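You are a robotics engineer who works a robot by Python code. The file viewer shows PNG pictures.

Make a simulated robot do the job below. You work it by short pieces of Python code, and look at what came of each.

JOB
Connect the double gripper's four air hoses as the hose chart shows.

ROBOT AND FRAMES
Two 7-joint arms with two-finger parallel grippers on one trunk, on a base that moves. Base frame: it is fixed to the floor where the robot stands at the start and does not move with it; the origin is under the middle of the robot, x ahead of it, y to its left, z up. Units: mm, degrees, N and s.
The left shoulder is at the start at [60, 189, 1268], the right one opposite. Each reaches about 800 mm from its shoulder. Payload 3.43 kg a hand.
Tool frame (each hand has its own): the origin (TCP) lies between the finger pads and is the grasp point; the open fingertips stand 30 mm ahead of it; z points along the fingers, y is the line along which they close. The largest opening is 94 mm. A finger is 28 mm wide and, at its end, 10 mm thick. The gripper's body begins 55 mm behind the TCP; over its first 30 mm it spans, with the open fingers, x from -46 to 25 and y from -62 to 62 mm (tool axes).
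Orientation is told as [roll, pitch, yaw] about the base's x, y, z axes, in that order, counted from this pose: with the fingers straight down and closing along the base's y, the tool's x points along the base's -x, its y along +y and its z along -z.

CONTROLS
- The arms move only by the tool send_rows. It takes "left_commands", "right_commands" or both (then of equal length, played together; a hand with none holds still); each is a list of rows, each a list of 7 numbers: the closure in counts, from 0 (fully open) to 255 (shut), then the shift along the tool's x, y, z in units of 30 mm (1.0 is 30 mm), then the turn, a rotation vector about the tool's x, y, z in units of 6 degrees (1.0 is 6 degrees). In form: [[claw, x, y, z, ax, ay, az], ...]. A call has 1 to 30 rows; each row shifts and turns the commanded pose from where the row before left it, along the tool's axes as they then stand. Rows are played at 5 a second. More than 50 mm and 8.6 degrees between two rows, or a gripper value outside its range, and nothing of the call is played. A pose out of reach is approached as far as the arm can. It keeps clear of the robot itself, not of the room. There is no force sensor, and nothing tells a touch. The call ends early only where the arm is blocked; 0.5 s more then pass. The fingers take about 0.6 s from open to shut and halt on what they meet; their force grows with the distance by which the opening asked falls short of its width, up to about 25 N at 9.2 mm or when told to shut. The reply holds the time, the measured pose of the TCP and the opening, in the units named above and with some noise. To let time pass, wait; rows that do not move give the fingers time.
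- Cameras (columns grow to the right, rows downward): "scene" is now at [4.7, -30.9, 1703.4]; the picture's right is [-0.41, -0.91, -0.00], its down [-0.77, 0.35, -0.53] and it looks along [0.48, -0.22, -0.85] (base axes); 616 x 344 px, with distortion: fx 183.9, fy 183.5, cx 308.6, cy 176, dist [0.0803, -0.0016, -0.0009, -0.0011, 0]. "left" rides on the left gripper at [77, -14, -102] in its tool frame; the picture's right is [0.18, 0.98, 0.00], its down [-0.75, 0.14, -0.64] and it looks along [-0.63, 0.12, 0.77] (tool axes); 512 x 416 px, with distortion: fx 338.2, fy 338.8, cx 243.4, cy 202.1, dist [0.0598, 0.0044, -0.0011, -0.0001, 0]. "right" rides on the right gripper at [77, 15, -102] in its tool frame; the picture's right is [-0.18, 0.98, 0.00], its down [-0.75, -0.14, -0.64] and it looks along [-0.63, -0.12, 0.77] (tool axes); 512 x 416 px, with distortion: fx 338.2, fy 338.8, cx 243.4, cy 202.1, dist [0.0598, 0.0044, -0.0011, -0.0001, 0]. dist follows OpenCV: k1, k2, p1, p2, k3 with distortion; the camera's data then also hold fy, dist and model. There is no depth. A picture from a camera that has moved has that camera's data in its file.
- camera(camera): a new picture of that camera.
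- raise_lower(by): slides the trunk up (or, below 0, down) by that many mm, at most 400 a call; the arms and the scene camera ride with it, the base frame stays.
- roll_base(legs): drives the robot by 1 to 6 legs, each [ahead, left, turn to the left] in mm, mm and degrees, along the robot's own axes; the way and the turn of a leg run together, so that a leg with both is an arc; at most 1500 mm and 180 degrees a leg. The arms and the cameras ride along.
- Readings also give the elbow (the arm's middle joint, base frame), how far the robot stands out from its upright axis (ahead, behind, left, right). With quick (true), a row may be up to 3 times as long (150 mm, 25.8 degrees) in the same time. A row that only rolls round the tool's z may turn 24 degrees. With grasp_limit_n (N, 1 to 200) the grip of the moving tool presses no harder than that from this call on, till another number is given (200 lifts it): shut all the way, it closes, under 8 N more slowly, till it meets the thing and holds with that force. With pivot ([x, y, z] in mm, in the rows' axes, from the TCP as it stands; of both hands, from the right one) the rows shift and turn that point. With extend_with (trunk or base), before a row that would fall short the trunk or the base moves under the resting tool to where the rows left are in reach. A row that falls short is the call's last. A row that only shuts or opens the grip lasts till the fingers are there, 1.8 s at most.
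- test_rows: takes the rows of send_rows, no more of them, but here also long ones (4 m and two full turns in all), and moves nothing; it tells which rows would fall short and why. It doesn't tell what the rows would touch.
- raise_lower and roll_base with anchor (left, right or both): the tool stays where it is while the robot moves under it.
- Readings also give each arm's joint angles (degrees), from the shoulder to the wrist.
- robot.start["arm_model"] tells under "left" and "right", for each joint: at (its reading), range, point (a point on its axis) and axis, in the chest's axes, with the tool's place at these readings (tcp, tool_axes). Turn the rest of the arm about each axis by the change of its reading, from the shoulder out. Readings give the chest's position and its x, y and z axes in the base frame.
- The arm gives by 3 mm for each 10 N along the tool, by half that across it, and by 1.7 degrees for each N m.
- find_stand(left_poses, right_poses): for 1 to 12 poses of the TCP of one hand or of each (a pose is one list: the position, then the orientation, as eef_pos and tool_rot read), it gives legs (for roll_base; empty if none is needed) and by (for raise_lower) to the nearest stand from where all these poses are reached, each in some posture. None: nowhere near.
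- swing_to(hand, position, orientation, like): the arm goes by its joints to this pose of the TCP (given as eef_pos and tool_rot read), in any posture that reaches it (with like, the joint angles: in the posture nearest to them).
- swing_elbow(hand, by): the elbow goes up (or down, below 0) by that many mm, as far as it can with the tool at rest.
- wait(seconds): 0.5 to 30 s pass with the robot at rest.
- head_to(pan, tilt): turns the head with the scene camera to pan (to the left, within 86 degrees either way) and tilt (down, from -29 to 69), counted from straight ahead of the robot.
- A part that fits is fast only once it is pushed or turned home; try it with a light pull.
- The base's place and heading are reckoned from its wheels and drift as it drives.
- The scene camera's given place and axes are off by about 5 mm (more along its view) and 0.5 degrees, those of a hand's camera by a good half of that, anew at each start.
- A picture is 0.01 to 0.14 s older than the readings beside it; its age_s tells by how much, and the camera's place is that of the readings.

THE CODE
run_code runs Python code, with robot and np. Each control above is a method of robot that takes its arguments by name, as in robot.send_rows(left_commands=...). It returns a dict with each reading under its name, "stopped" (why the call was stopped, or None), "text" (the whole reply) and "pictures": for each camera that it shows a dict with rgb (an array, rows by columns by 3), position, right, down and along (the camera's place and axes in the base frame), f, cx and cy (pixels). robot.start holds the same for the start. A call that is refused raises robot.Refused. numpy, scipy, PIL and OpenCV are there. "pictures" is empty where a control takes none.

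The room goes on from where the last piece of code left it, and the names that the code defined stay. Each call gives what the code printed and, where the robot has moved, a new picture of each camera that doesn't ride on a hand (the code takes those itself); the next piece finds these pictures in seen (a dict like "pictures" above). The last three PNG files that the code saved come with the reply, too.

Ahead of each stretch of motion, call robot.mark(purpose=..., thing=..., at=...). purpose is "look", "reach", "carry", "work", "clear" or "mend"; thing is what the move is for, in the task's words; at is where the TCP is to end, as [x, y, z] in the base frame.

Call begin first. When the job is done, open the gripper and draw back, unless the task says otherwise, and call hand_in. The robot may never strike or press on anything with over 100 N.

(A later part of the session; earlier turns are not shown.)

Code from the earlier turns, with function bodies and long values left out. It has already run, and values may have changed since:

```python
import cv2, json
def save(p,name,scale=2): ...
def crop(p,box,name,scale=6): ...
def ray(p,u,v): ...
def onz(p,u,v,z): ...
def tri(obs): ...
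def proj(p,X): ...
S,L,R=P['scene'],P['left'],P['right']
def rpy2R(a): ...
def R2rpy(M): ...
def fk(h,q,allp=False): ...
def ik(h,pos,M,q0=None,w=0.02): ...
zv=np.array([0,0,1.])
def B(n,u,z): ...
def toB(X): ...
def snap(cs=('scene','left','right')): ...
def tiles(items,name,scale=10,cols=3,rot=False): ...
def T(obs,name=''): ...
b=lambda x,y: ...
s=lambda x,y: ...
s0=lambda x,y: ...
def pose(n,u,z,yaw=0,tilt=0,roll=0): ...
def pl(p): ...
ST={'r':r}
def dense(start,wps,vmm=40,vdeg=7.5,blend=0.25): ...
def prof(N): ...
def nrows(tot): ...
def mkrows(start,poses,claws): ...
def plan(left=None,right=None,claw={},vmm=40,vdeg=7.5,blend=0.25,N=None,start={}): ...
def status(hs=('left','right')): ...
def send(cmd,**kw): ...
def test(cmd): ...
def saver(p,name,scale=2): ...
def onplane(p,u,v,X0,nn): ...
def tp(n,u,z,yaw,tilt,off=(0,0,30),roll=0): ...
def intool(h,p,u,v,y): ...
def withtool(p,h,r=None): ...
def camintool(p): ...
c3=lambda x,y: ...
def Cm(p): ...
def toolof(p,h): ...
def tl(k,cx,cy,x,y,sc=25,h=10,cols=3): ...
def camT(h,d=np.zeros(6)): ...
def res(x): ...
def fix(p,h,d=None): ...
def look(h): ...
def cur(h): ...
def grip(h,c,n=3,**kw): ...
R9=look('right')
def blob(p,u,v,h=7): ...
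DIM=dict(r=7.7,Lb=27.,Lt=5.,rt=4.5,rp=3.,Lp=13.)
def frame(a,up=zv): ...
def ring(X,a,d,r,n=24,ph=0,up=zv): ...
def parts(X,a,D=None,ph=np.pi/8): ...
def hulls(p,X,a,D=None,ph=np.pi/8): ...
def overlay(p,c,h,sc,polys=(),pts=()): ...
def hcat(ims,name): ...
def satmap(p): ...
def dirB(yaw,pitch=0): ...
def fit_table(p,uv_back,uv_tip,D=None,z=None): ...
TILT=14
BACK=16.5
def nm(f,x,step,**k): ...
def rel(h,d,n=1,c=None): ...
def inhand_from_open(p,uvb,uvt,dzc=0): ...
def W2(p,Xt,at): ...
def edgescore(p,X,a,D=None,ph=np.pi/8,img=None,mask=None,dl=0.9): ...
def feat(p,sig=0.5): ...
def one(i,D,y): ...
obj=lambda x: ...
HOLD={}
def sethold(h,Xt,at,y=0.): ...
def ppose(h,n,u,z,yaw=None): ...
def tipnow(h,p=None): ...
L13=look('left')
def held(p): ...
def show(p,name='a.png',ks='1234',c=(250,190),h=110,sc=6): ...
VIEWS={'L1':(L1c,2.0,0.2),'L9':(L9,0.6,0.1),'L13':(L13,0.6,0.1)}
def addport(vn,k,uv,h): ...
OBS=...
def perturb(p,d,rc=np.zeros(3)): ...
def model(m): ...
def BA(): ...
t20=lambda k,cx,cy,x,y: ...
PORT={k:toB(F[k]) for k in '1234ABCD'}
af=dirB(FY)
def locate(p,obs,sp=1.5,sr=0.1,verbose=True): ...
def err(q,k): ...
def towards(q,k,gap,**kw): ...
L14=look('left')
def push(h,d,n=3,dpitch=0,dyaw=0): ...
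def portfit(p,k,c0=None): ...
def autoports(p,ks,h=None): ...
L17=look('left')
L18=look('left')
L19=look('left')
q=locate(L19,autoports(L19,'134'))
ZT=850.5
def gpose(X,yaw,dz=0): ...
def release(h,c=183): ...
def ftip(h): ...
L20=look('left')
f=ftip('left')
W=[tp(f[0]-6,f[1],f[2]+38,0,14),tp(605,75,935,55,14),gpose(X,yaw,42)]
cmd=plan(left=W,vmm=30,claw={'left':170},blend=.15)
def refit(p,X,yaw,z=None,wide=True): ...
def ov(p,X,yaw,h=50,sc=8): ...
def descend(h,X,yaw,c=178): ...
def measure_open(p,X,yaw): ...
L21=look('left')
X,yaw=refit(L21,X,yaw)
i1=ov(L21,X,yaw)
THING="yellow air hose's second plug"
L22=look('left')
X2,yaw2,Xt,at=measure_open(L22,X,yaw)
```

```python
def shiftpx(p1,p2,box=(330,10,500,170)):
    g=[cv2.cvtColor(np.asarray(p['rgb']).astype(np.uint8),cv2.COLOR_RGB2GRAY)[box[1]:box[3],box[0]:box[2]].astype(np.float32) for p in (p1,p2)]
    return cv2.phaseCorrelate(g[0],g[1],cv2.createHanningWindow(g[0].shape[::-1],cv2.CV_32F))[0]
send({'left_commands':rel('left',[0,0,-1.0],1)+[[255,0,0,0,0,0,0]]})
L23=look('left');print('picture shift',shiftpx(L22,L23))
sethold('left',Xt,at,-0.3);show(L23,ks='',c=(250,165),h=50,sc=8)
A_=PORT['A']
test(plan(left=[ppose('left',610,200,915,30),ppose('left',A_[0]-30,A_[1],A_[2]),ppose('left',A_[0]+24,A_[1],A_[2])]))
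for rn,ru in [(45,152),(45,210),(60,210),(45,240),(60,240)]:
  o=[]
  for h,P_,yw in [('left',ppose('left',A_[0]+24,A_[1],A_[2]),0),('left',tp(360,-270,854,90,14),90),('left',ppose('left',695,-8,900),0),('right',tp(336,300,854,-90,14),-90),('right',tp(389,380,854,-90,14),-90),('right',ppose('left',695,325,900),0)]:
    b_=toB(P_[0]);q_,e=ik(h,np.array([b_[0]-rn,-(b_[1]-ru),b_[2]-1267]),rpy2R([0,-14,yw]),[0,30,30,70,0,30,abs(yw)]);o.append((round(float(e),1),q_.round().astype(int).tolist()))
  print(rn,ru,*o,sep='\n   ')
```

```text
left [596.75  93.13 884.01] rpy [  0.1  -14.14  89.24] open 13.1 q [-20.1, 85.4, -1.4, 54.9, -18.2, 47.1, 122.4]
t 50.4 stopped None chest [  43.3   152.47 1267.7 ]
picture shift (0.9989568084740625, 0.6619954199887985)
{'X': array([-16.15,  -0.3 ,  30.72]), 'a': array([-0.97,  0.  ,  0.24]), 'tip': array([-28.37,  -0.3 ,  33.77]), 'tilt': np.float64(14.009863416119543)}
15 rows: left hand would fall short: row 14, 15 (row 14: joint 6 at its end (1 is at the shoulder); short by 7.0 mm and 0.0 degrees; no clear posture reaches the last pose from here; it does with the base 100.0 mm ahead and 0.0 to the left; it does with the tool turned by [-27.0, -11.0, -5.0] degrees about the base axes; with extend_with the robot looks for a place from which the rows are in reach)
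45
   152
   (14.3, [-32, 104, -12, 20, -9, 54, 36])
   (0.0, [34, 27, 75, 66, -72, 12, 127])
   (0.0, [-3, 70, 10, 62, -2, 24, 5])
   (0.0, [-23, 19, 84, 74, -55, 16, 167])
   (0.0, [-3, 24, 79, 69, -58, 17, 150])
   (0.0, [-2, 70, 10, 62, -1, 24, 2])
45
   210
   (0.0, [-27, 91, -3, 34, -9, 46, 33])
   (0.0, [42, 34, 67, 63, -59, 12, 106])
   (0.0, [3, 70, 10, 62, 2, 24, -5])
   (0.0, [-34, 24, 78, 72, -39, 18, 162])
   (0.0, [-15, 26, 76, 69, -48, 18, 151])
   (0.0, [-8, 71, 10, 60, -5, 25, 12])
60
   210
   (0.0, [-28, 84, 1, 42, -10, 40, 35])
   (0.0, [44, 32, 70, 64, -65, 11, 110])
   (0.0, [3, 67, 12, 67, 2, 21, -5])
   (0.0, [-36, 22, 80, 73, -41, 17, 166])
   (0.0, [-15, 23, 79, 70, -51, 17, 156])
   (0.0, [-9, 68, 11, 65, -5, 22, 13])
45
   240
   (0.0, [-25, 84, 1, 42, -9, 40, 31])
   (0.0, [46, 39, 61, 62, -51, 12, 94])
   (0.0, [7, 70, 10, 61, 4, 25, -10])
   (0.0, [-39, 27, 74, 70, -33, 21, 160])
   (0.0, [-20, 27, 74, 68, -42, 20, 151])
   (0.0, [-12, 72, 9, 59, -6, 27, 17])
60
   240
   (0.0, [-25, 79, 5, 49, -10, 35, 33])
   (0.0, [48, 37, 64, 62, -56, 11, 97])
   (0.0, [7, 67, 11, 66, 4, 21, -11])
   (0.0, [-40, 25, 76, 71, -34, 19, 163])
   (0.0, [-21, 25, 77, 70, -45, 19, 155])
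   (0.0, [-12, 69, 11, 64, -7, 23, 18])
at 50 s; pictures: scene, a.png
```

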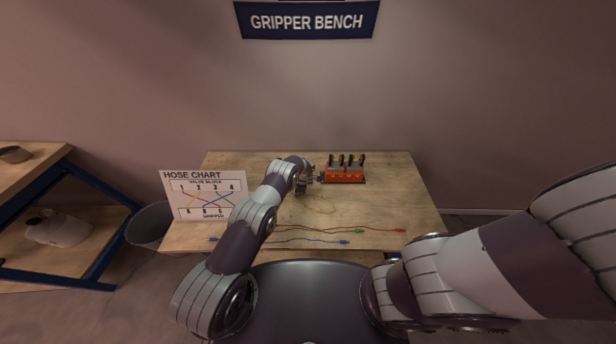

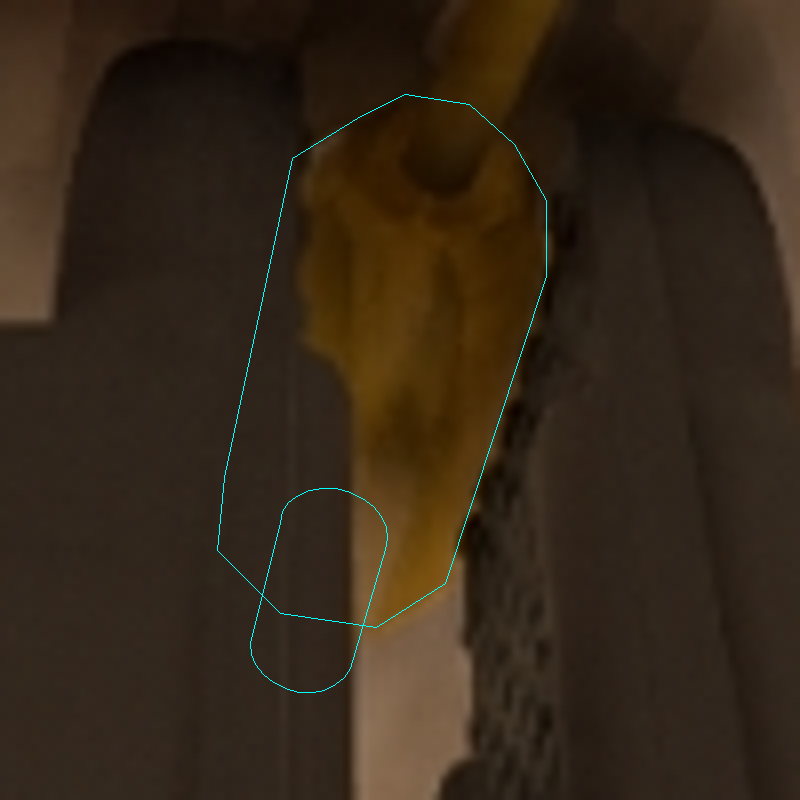

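```python
HOLD['left']['X']=HOLD['left']['X']+[0,0,-0.6];HOLD['left']['tip']=HOLD['left']['tip']+[0,0,-0.6]
t0=tipnow('left')
W=[ppose('left',t0[0],t0[1]+6,t0[2]+38,86),ppose('left',605,135,915,40),ppose('left',A_[0]-50,A_[1]-75,A_[2]+3)]
robot.mark(purpose="carry",thing="yellow air hose plug to gripper port A",at=[float(x) for x in ppose('left',A_[0]-5,*A_[1:])[0]])
cmd=plan(left=W,vmm=30);test(cmd);send(cmd)
r=robot.roll_base(legs=[[12,-75,0]]);ST['r']=r;status()
```

```text
15 rows: every row is in reach
left [582.84 207.07 926.17] rpy [ -0.04 -14.65  -0.5 ] open 13.1 q [-29.4, 71.0, 3.0, 72.6, -18.8, 21.5, 45.6]
t 53.9 stopped None chest [  45.36  152.49 1266.9 ]
left [594.   279.74 925.72] rpy [ -0.11 -14.64  -0.48] open 13.1 q [-29.4, 70.9, 3.0, 72.7, -18.8, 21.5, 45.6]
right [ 120.44  676.12 1222.37] rpy [-0.01  0.03  0.02] open 94.0 q [88.8, -1.1, 3.4, 130.2, 0.0, 47.6, -88.8]
t 55.6 stopped None chest [  55.06  228.06 1267.9 ]
at 56 s; pictures: scene
```

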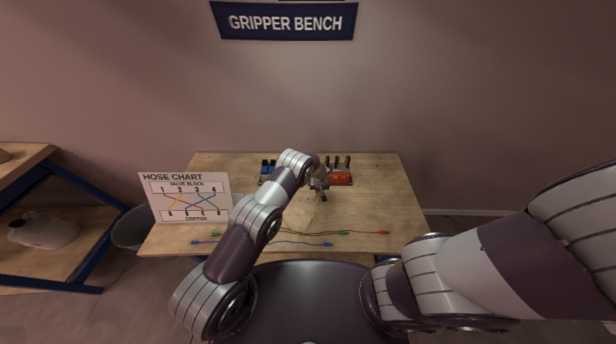

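```python
L24=look('left');save(L24,'l.png',3);print(tipnow('left',L24));show(L24,ks='ABCD',c=(190,200),h=160,sc=4)
```

```text
[629.83 280.4  900.8 ]
at 56 s; pictures: l.png, a.png
```

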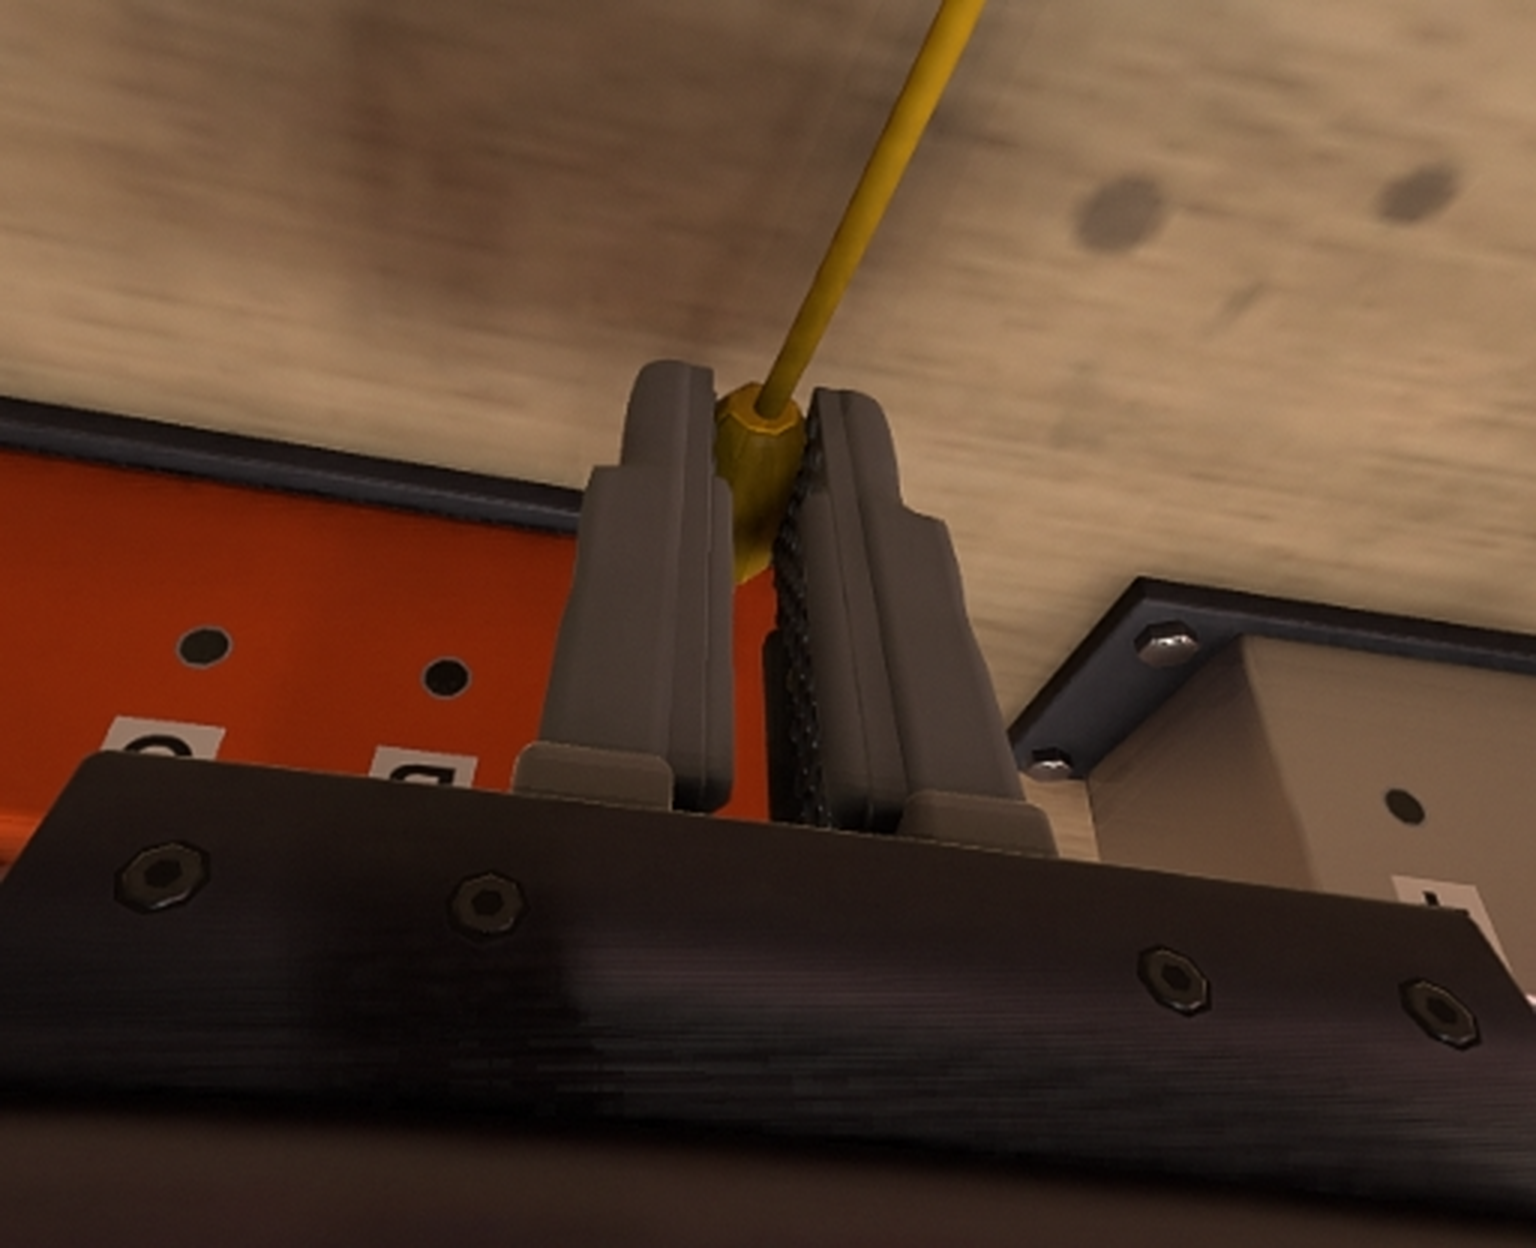

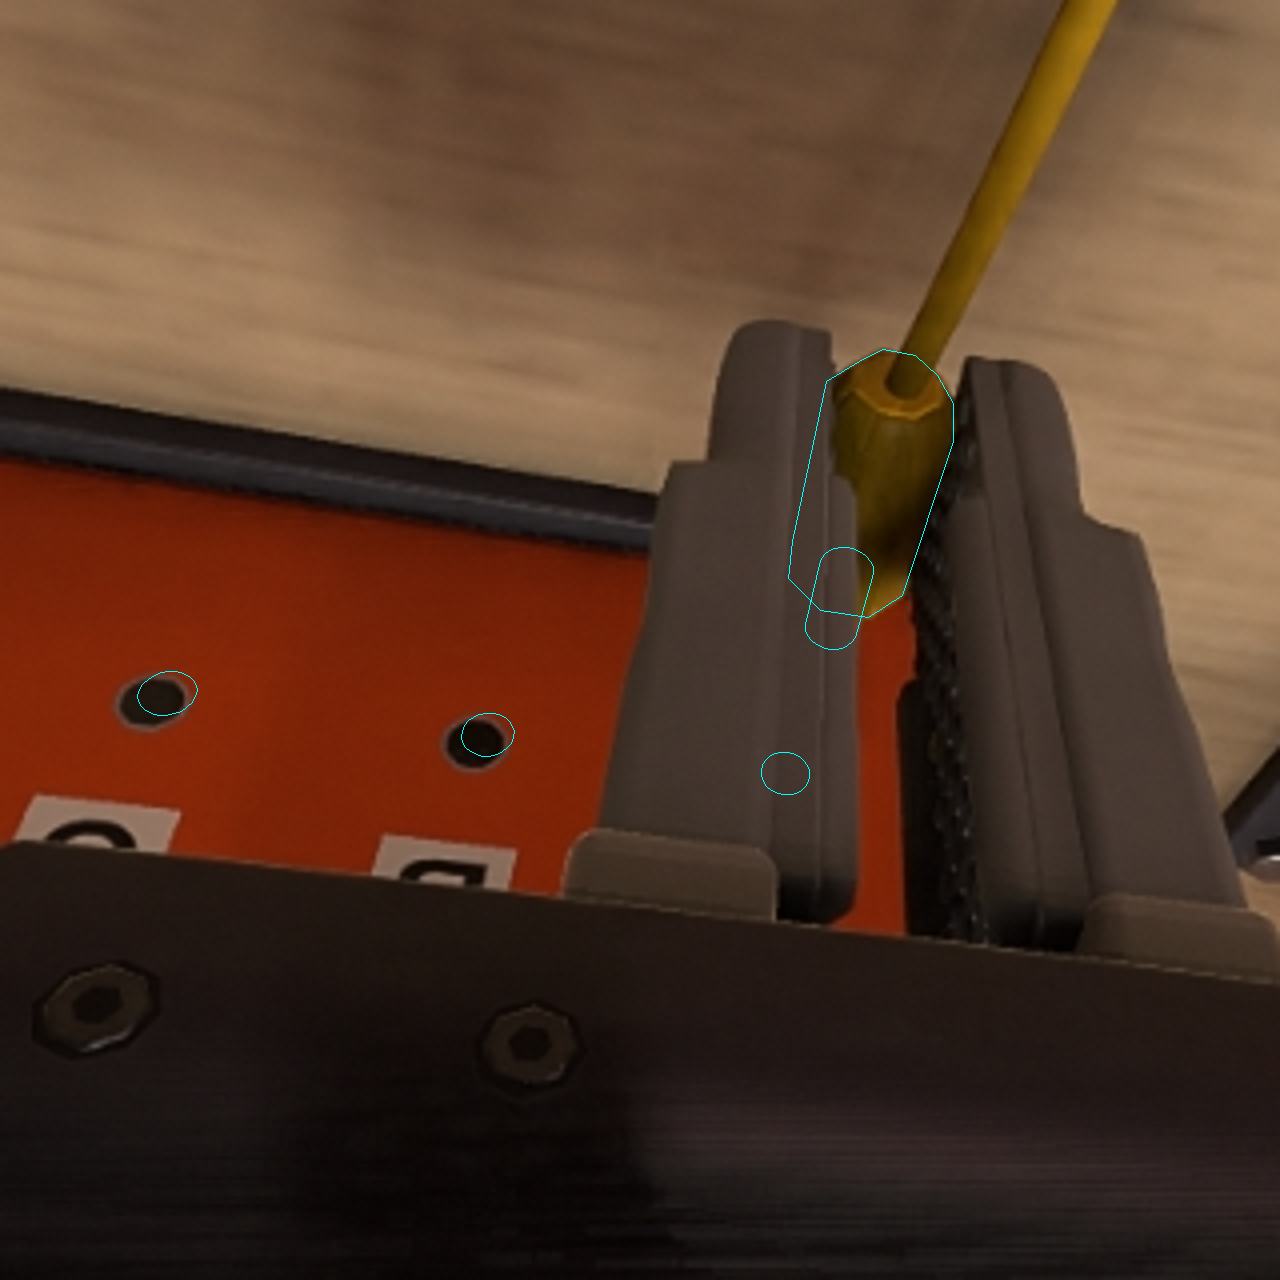

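```python
for vn,p,ks in (('L14',L14,'34'),('L17',L17,'134'),('L21',L21,'34'),('L24',L24,'BC4')):
    VIEWS[vn]=(p,0.8,0.1) if vn!='L24' else (p,2.5,0.25)
    for k,c,sg in autoports(p,ks):OBS.append((vn,k,c,0.2))
OBS.append(('L24','vR',np.array(c3(1140,576)),.7));OBS.append(('L24','k1',np.array(c3(1121,213)),.8));OBS.append(('L24','k2',np.array(c3(1419,194)),.8));OBS.append(('L14','vL',np.array(c3(1181,467)),.7))
xb=BA();F=model(xb[:18]);print({k:toB(F[k]) for k in '1234ABCD'})
```

```text
port 3 [149.26 190.68] 1.069 57.2
  port 4 [ 55.82 177.83] 1.037 62.8
  port 1 [329.59 194.54] 1.043 52.0
  port 3 [147.08 167.45] 1.069 55.9
  port 4 [ 43.41 151.75] 1.048 63.0
  port 3 [ 67.96 155.85] 1.051 36.0
  port 4 [26.67 61.5 ] 1.043 46.2
  port B [148.23 225.47] 1.037 80.3
  port C [ 67.73 215.01] 1.049 74.3
  port 4 [467.75 268.46] 1.039 66.2
m [672.65  -9.04 900.37  -0.44  43.94 851.17   4.39  51.38 289.61   0.61
  -0.53  44.01] 
sd [0.73 0.66 0.7  0.19 0.13 0.83 0.39 0.27 0.77 1.31 1.05 0.29] 
rc [-0.14  0.15 -0.19] chi2 15.025652386831572 58
L1 [ 0.97  0.12 -1.12] [-0.05  0.03  0.06]
L9 [-0.28  0.07  0.46] [-0.   -0.02  0.07]
L13 [ 0.7  -0.6   0.17] [-0.   -0.06  0.02]
L14 [-0.62  0.49 -0.38] [-0.03  0.05 -0.03]
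L17 [ 0.05  0.29 -0.35] [ 0.    0.01 -0.02]
L21 [-0.34  0.29 -0.18] [ 0.    0.01 -0.  ]
L24 [ 0.07 -1.49 -0.35] [ 0.06 -0.01 -0.02]
[-0.32 -0.32  0.11  0.09 -0.02  0.21 -0.17 -0.14 -0.08  0.14  0.2  -0.04
  0.1  -0.23 -0.11  0.02  0.14  0.04 -0.32 -0.03  0.11 -0.01  0.2   0.17
 -0.12 -0.21 -0.54  0.21  0.42 -0.11  1.01  0.5   0.81  0.21 -0.13  0.08
 -0.19 -0.22 -0.38  0.45 -0.1   0.16 -0.27  0.35 -0.19  0.01  0.47 -0.08
  0.34  0.08 -0.29 -0.1  -0.09 -0.04  0.02  0.16  0.02 -0.16 -0.05  0.13
  0.07 -0.13  0.07 -0.44  0.05  0.37  0.    0.22 -0.93 -0.18  0.24 -0.12
  0.14 -0.19 -0.39 -0.36]
{'1': array([672.65,  -9.04, 900.37]), '2': array([672.32,  34.9 , 900.37]), '3': array([671.98,  78.85, 900.37]), '4': array([671.64, 122.79, 900.37]), 'A': array([671.04, 280.57, 899.84]), 'B': array([670.71, 324.58, 899.84]), 'C': array([670.37, 368.6 , 899.84]), 'D': array([670.03, 412.61, 899.84])}
at 56 s; pictures: none, as the robot has not moved
```

```python
mm=xb[:18].copy();mm[4]=44;mm[11]=44;mm[9]=0.3;mm[10]=-0.25;mm[1]+=1.3;mm[8]+=.1;FY=-0.45
F=model(mm);PORT={k:toB(F[k]) for k in '1234ABCD'};af=dirB(FY);wf=np.cross(af,zv)
q=locate(L24,autoports(L24,'BC4'));err(q,'A')
send(towards(q,'A',5.5,vmm=14))
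L25=look('left');q=locate(L25,autoports(L25,'BC4'));e,a=err(q,'A');show(q,ks='ABCD',c=(190,200),h=160,sc=4)
```

```text
port B [148.24 225.48] 1.033 80.3
  port C [ 67.72 215.01] 1.043 74.3
  port 4 [467.75 268.47] 1.037 66.3
cam shift [ 0.06 -0.69  0.22] [-0.06  0.02  0.08] res [-0.31 -0.34  0.22  0.55  0.12 -0.23]
tip rel. port A [-40.88  -2.02   0.89] yaw 0.03 pitch 0.63
left [629.21 282.68 925.42] rpy [  0.2  -14.36  -0.45] open 13.1 q [-27.8, 78.3, -1.4, 61.4, -13.1, 29.6, 37.9]
t 57.0 stopped None chest [  57.68  226.56 1267.7 ]
  port B [150.84 192.06] 1.036 60.9
  port C [ 55.6  178.74] 1.05 65.6
  port 4 [517.49 233.64] 1.027 26.4
cam shift [-0.06  0.3   1.29] [ 0.93 -0.4  -0.48] res [-1.49 -6.72  1.33  2.83  0.02  4.19]
tip rel. port A [-5.7   0.86  1.81] yaw -0.44 pitch 0.36
at 57 s; pictures: scene, a.png
```

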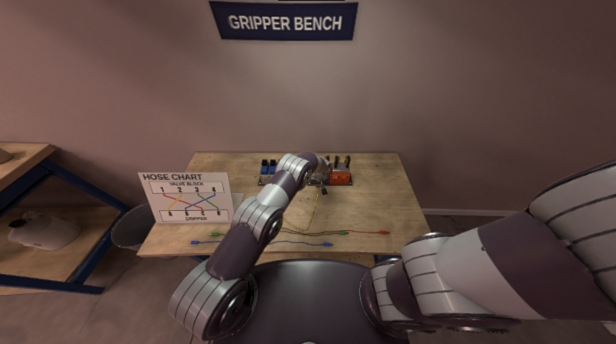

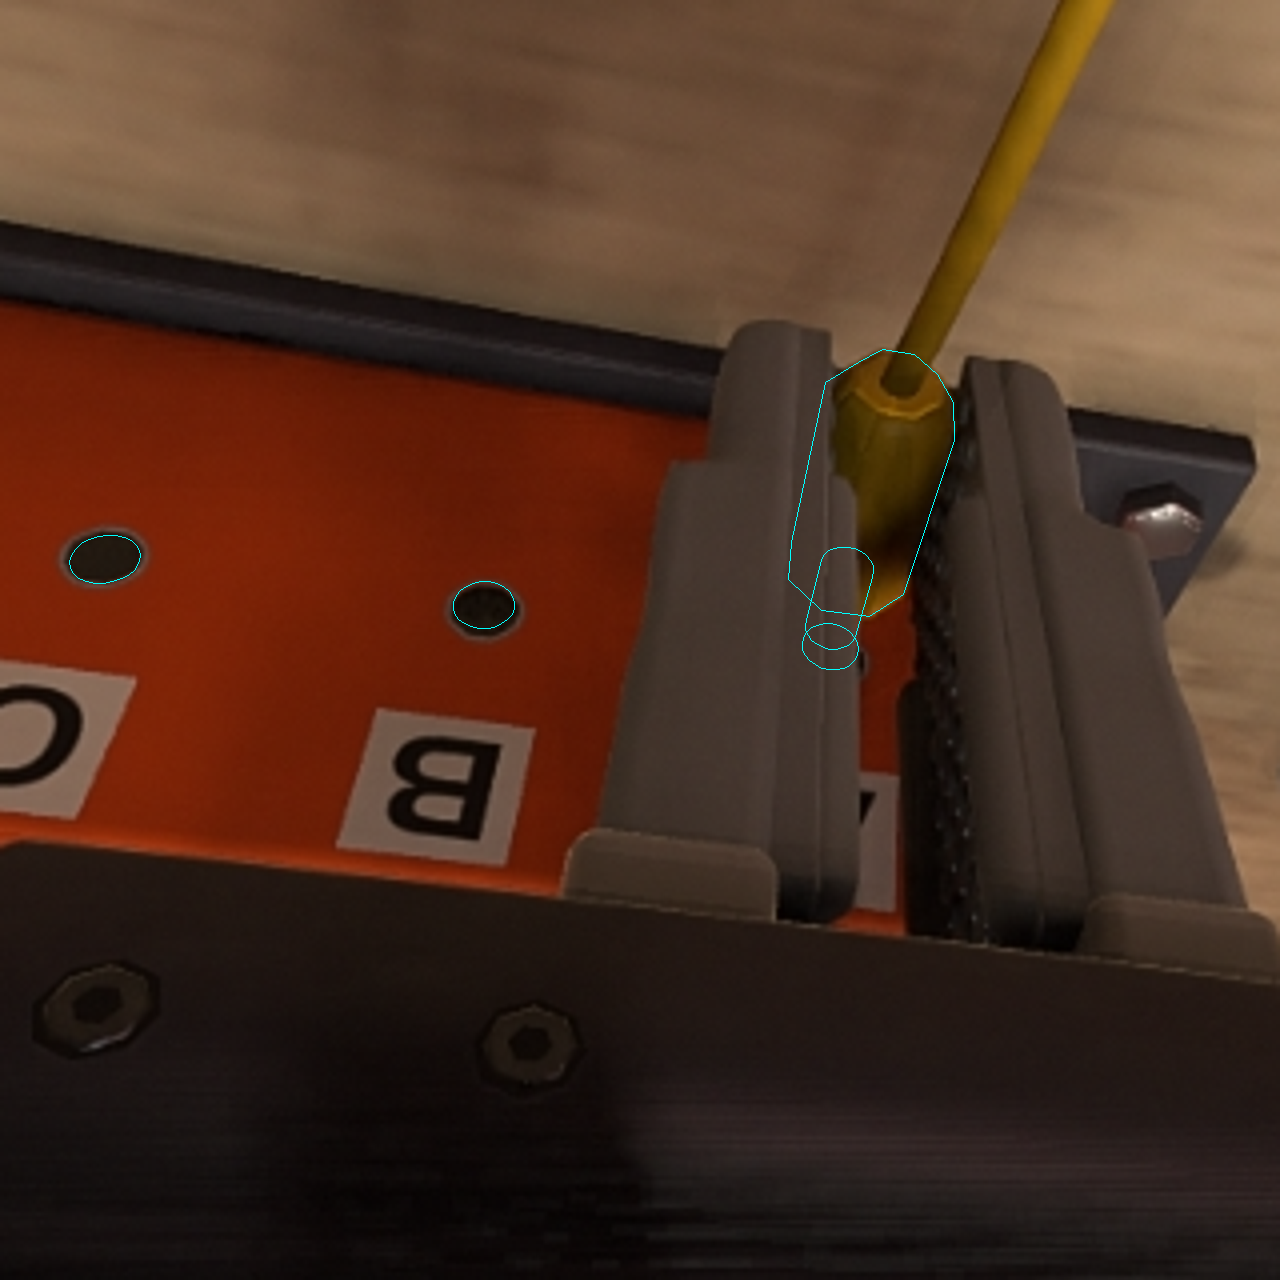

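```python
L25=look('left');q=locate(L25,autoports(L25,'BC'));e,a=err(q,'A');show(q,ks='ABCD',c=(190,200),h=160,sc=4)
```

```text
port B [150.85 192.07] 1.037 62.0
  port C [ 55.59 178.74] 1.05 66.9
cam shift [ 0.7   0.15 -0.62] [-0.01  0.    0.01] res [-0.14 -0.23  0.12  0.21]
tip rel. port A [-5.11  1.35 -0.43] yaw 0.07 pitch 0.35
at 57 s; pictures: a.png
```

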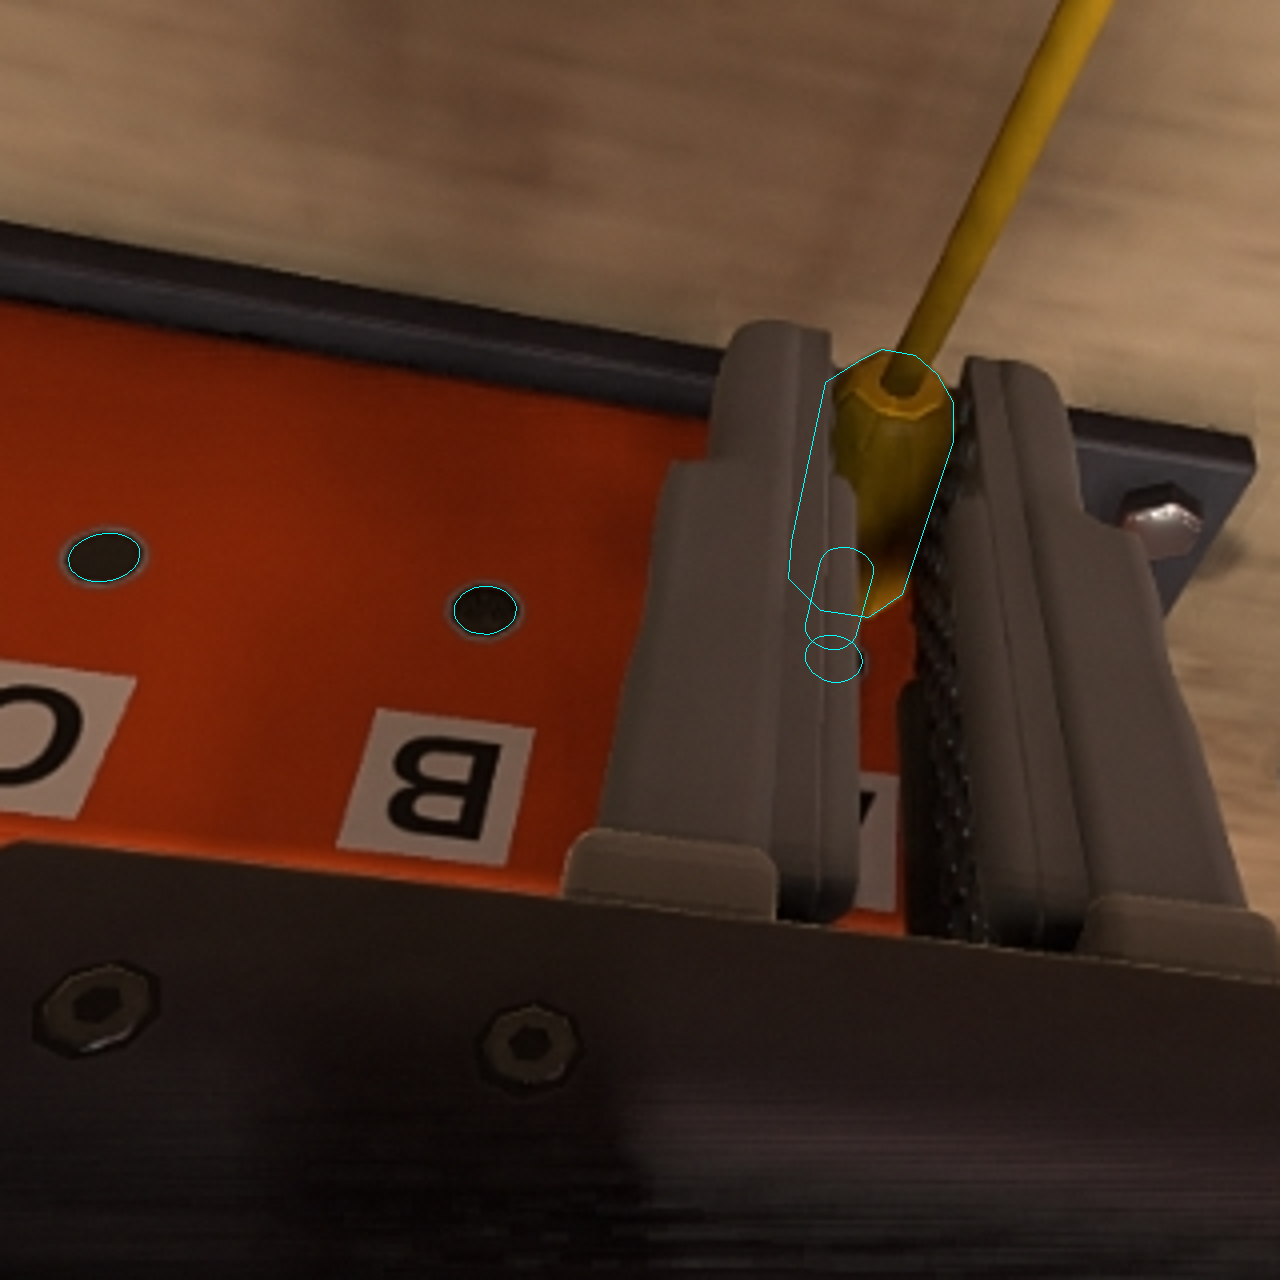

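```python
DEPTH={}
def enter(h,k,e,to=7.):
    robot.mark(purpose="work",thing=THING,at=[float(x) for x in ppose(h,*toB(F[k]+af*12.7))[0]])
    s1=max(-e[0]-3,0)
    send({h+'_commands':rel(h,af*s1-wf*e[1]-zv*e[2],1)+rel(h,af*2.5,1)+rel(h,af*(to-e[0]-s1-2.5),2)});DEPTH[h]=to
def check(h,k,ks,draw=True):
    p=look(h);q=locate(p,autoports(p,ks));e,a=err(q,k)
    if draw: show(q,ks='1234' if k in '1234' else 'ABCD',c=(256,190),h=200,sc=4)
    return q,e
THING="yellow air hose plug into gripper port A"
enter('left','A',e)
q,e=check('left','A','BC')
```

```text
left [639.6  282.29 926.4 ] rpy [  0.34 -14.05  -0.5 ] open 13.1 q [-27.0, 81.2, -3.1, 56.9, -11.4, 33.0, 35.3]
t 58.4 stopped None chest [  53.96  227.22 1267.5 ]
  port B [147.55 176.21] 1.047 55.5
  port C [ 46.64 161.37] 1.056 68.1
cam shift [ 1.4  -0.54 -0.37] [-0.02  0.    0.04] res [-0.1  -0.49  0.1   0.49]
tip rel. port A [5.84 0.1  0.63] yaw 0.07 pitch 0.04
at 58 s; pictures: scene, a.png
```

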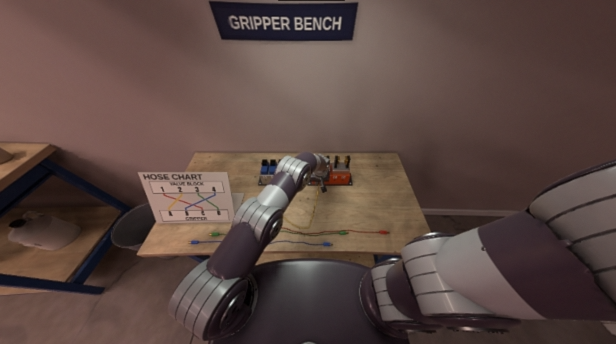

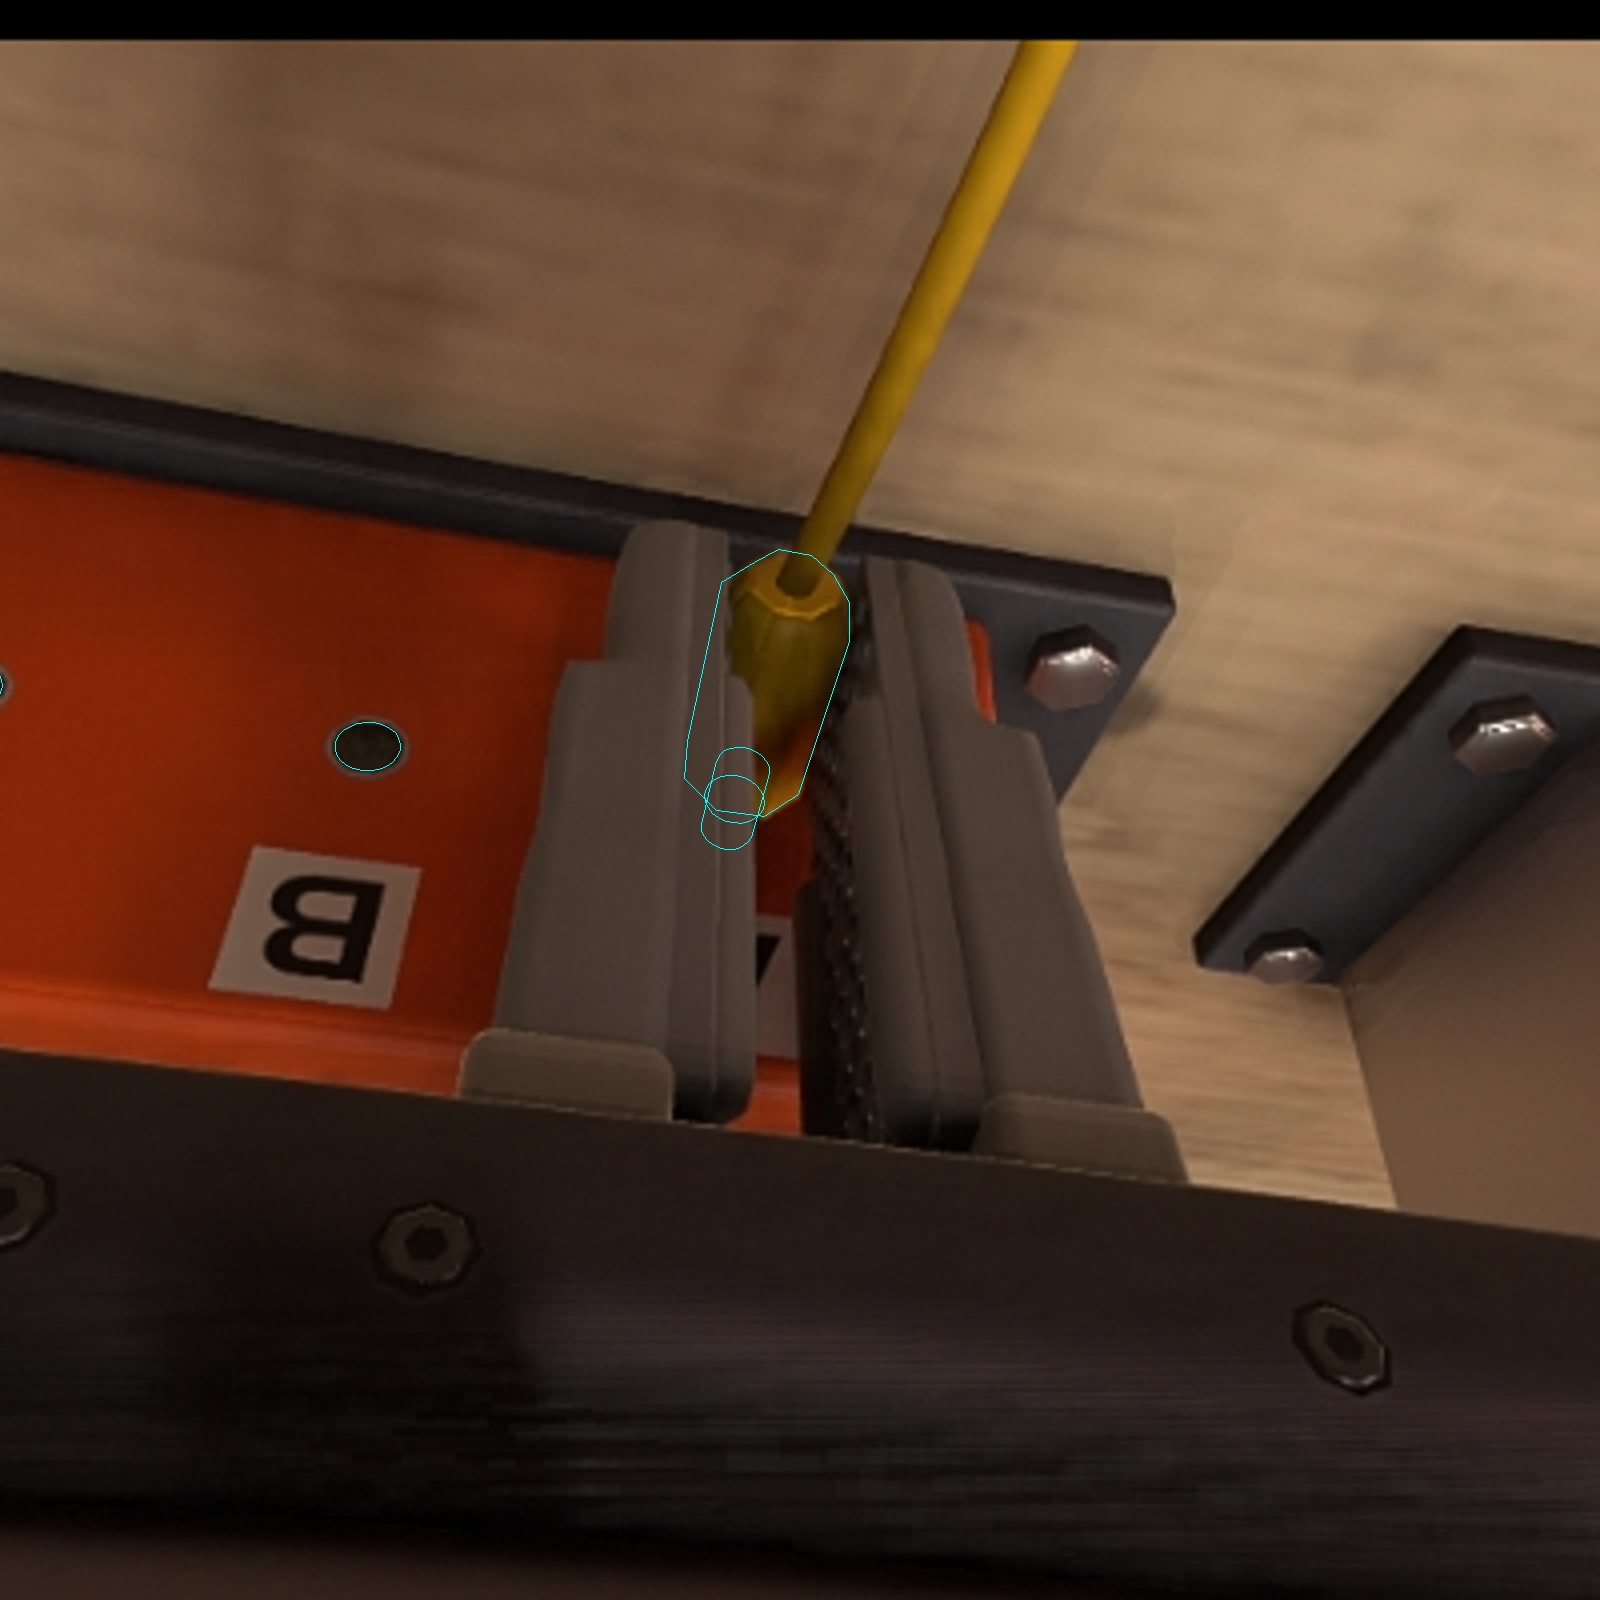

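```python
def home(h,k,ks,to=24.,dp=0.6):
    send({h+'_commands':push(h,af*(to-DEPTH[h]),5,dpitch=dp)});DEPTH[h]=to
    return check(h,k,ks)
def pull(h,k,ks,to=8.5,dp=-0.6):
    send({h+'_commands':push(h,af*(to-DEPTH[h]),3,dpitch=dp)});DEPTH[h]=to
    return check(h,k,ks)
q,e=home('left','A','BC')
if e[0]>12.2: q,e=pull('left','A','BC')
```

```text
left [647.89 282.16 926.14] rpy [  0.27 -13.33  -0.73] open 13.1 q [-26.3, 84.9, -4.9, 51.3, -9.3, 37.3, 32.5]
t 59.9 stopped None chest [  50.74  226.49 1267.6 ]
  port B [146.6  167.19] 1.037 52.8
  port C [ 41.88 151.38] 1.046 64.8
cam shift [ 0.49 -0.5  -0.2 ] [-0.04  0.01  0.05] res [ 0.07 -0.74 -0.05  0.71]
tip rel. port A [12.89  0.15  0.07] yaw -0.17 pitch -0.68
left [645.55 282.09 925.79] rpy [  0.37 -14.38  -0.4 ] open 13.1 q [-27.0, 81.7, -3.2, 55.6, -11.9, 33.6, 35.9]
t 60.9 stopped None chest [  56.82  226.04 1267.7 ]
  port B [146.66 167.45] 1.052 47.0
  port C [ 41.57 151.31] 1.056 60.6
cam shift [ 2.04 -0.2  -0.35] [-0.04  0.    0.06] res [-0.13 -0.75  0.11  0.75]
tip rel. port A [12.58  0.11  0.25] yaw 0.19 pitch 0.38
at 61 s; pictures: scene, a.png
```

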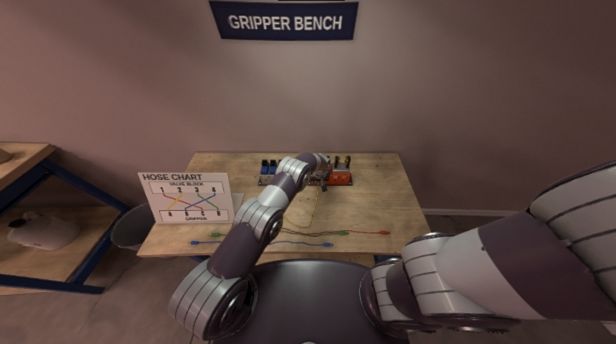

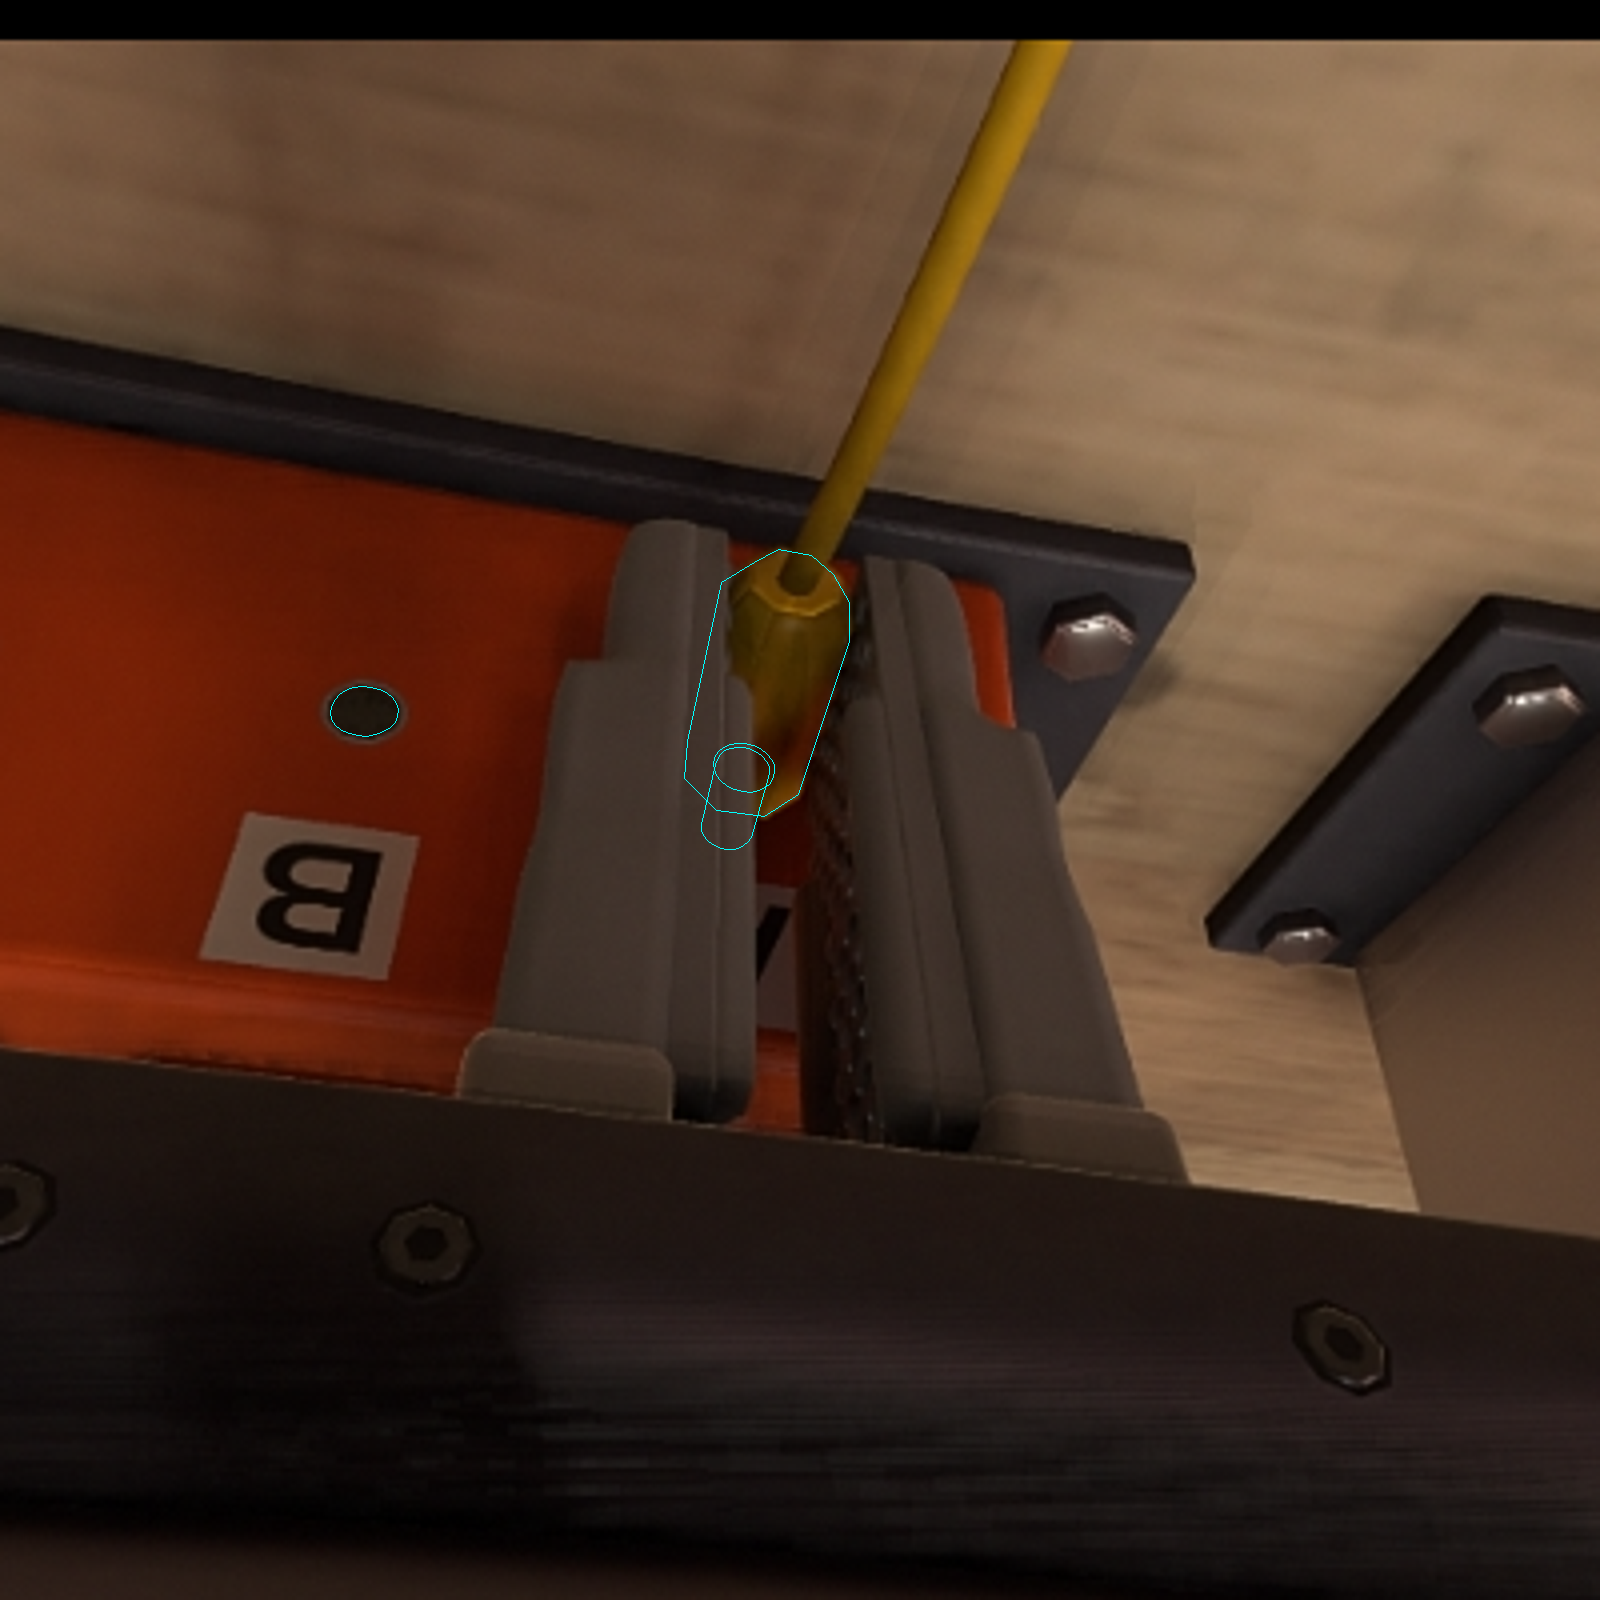

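```python
robot.mark(purpose="clear",thing="yellow air hose plug",at=[float(x) for x in cur('left')[0]+zv*40])
send({'left_commands':release('left')})
L28=look('left');save(L28,'l.png',2)
R10=look('right');save(R10,'r.png',3)
XL,yL=refit(L22,np.array([418,-27,857.]),88);print('red left',XL,yL)
XL,yL=refit(L21,np.array([418,-27,857.]),88);print('red left',XL,yL)
Rf=fix(R,'right');XR,yR=fit_table(Rf,(102,99),(68,91));print('red right',XR,yR)
XR,yR=fit_table(R9,(296,185.5),(272,186.5));print('red right',XR,yR)
hcat([ov(L21,XL,yL,30,10),ov(R9,XR,yR,20,15)],'a.png')
```

```text
left [643.75 282.48 924.75] rpy [  0.31 -14.02  -0.67] open 26.7 q [-27.0, 81.7, -3.1, 55.7, -11.3, 33.6, 35.1]
t 61.8 stopped None chest [  55.83  227.32 1268.5 ]
red left [416.17 -19.01 857.3 ] 86.25056527229646
red left [422.06 -30.77 857.3 ] 86.51024613115935
red right [386.4  596.34 857.3 ] -98.59954733924107
red right [387.27 593.3  857.3 ] -101.90936061773297
at 62 s; pictures: scene, l.png, r.png, a.png
```

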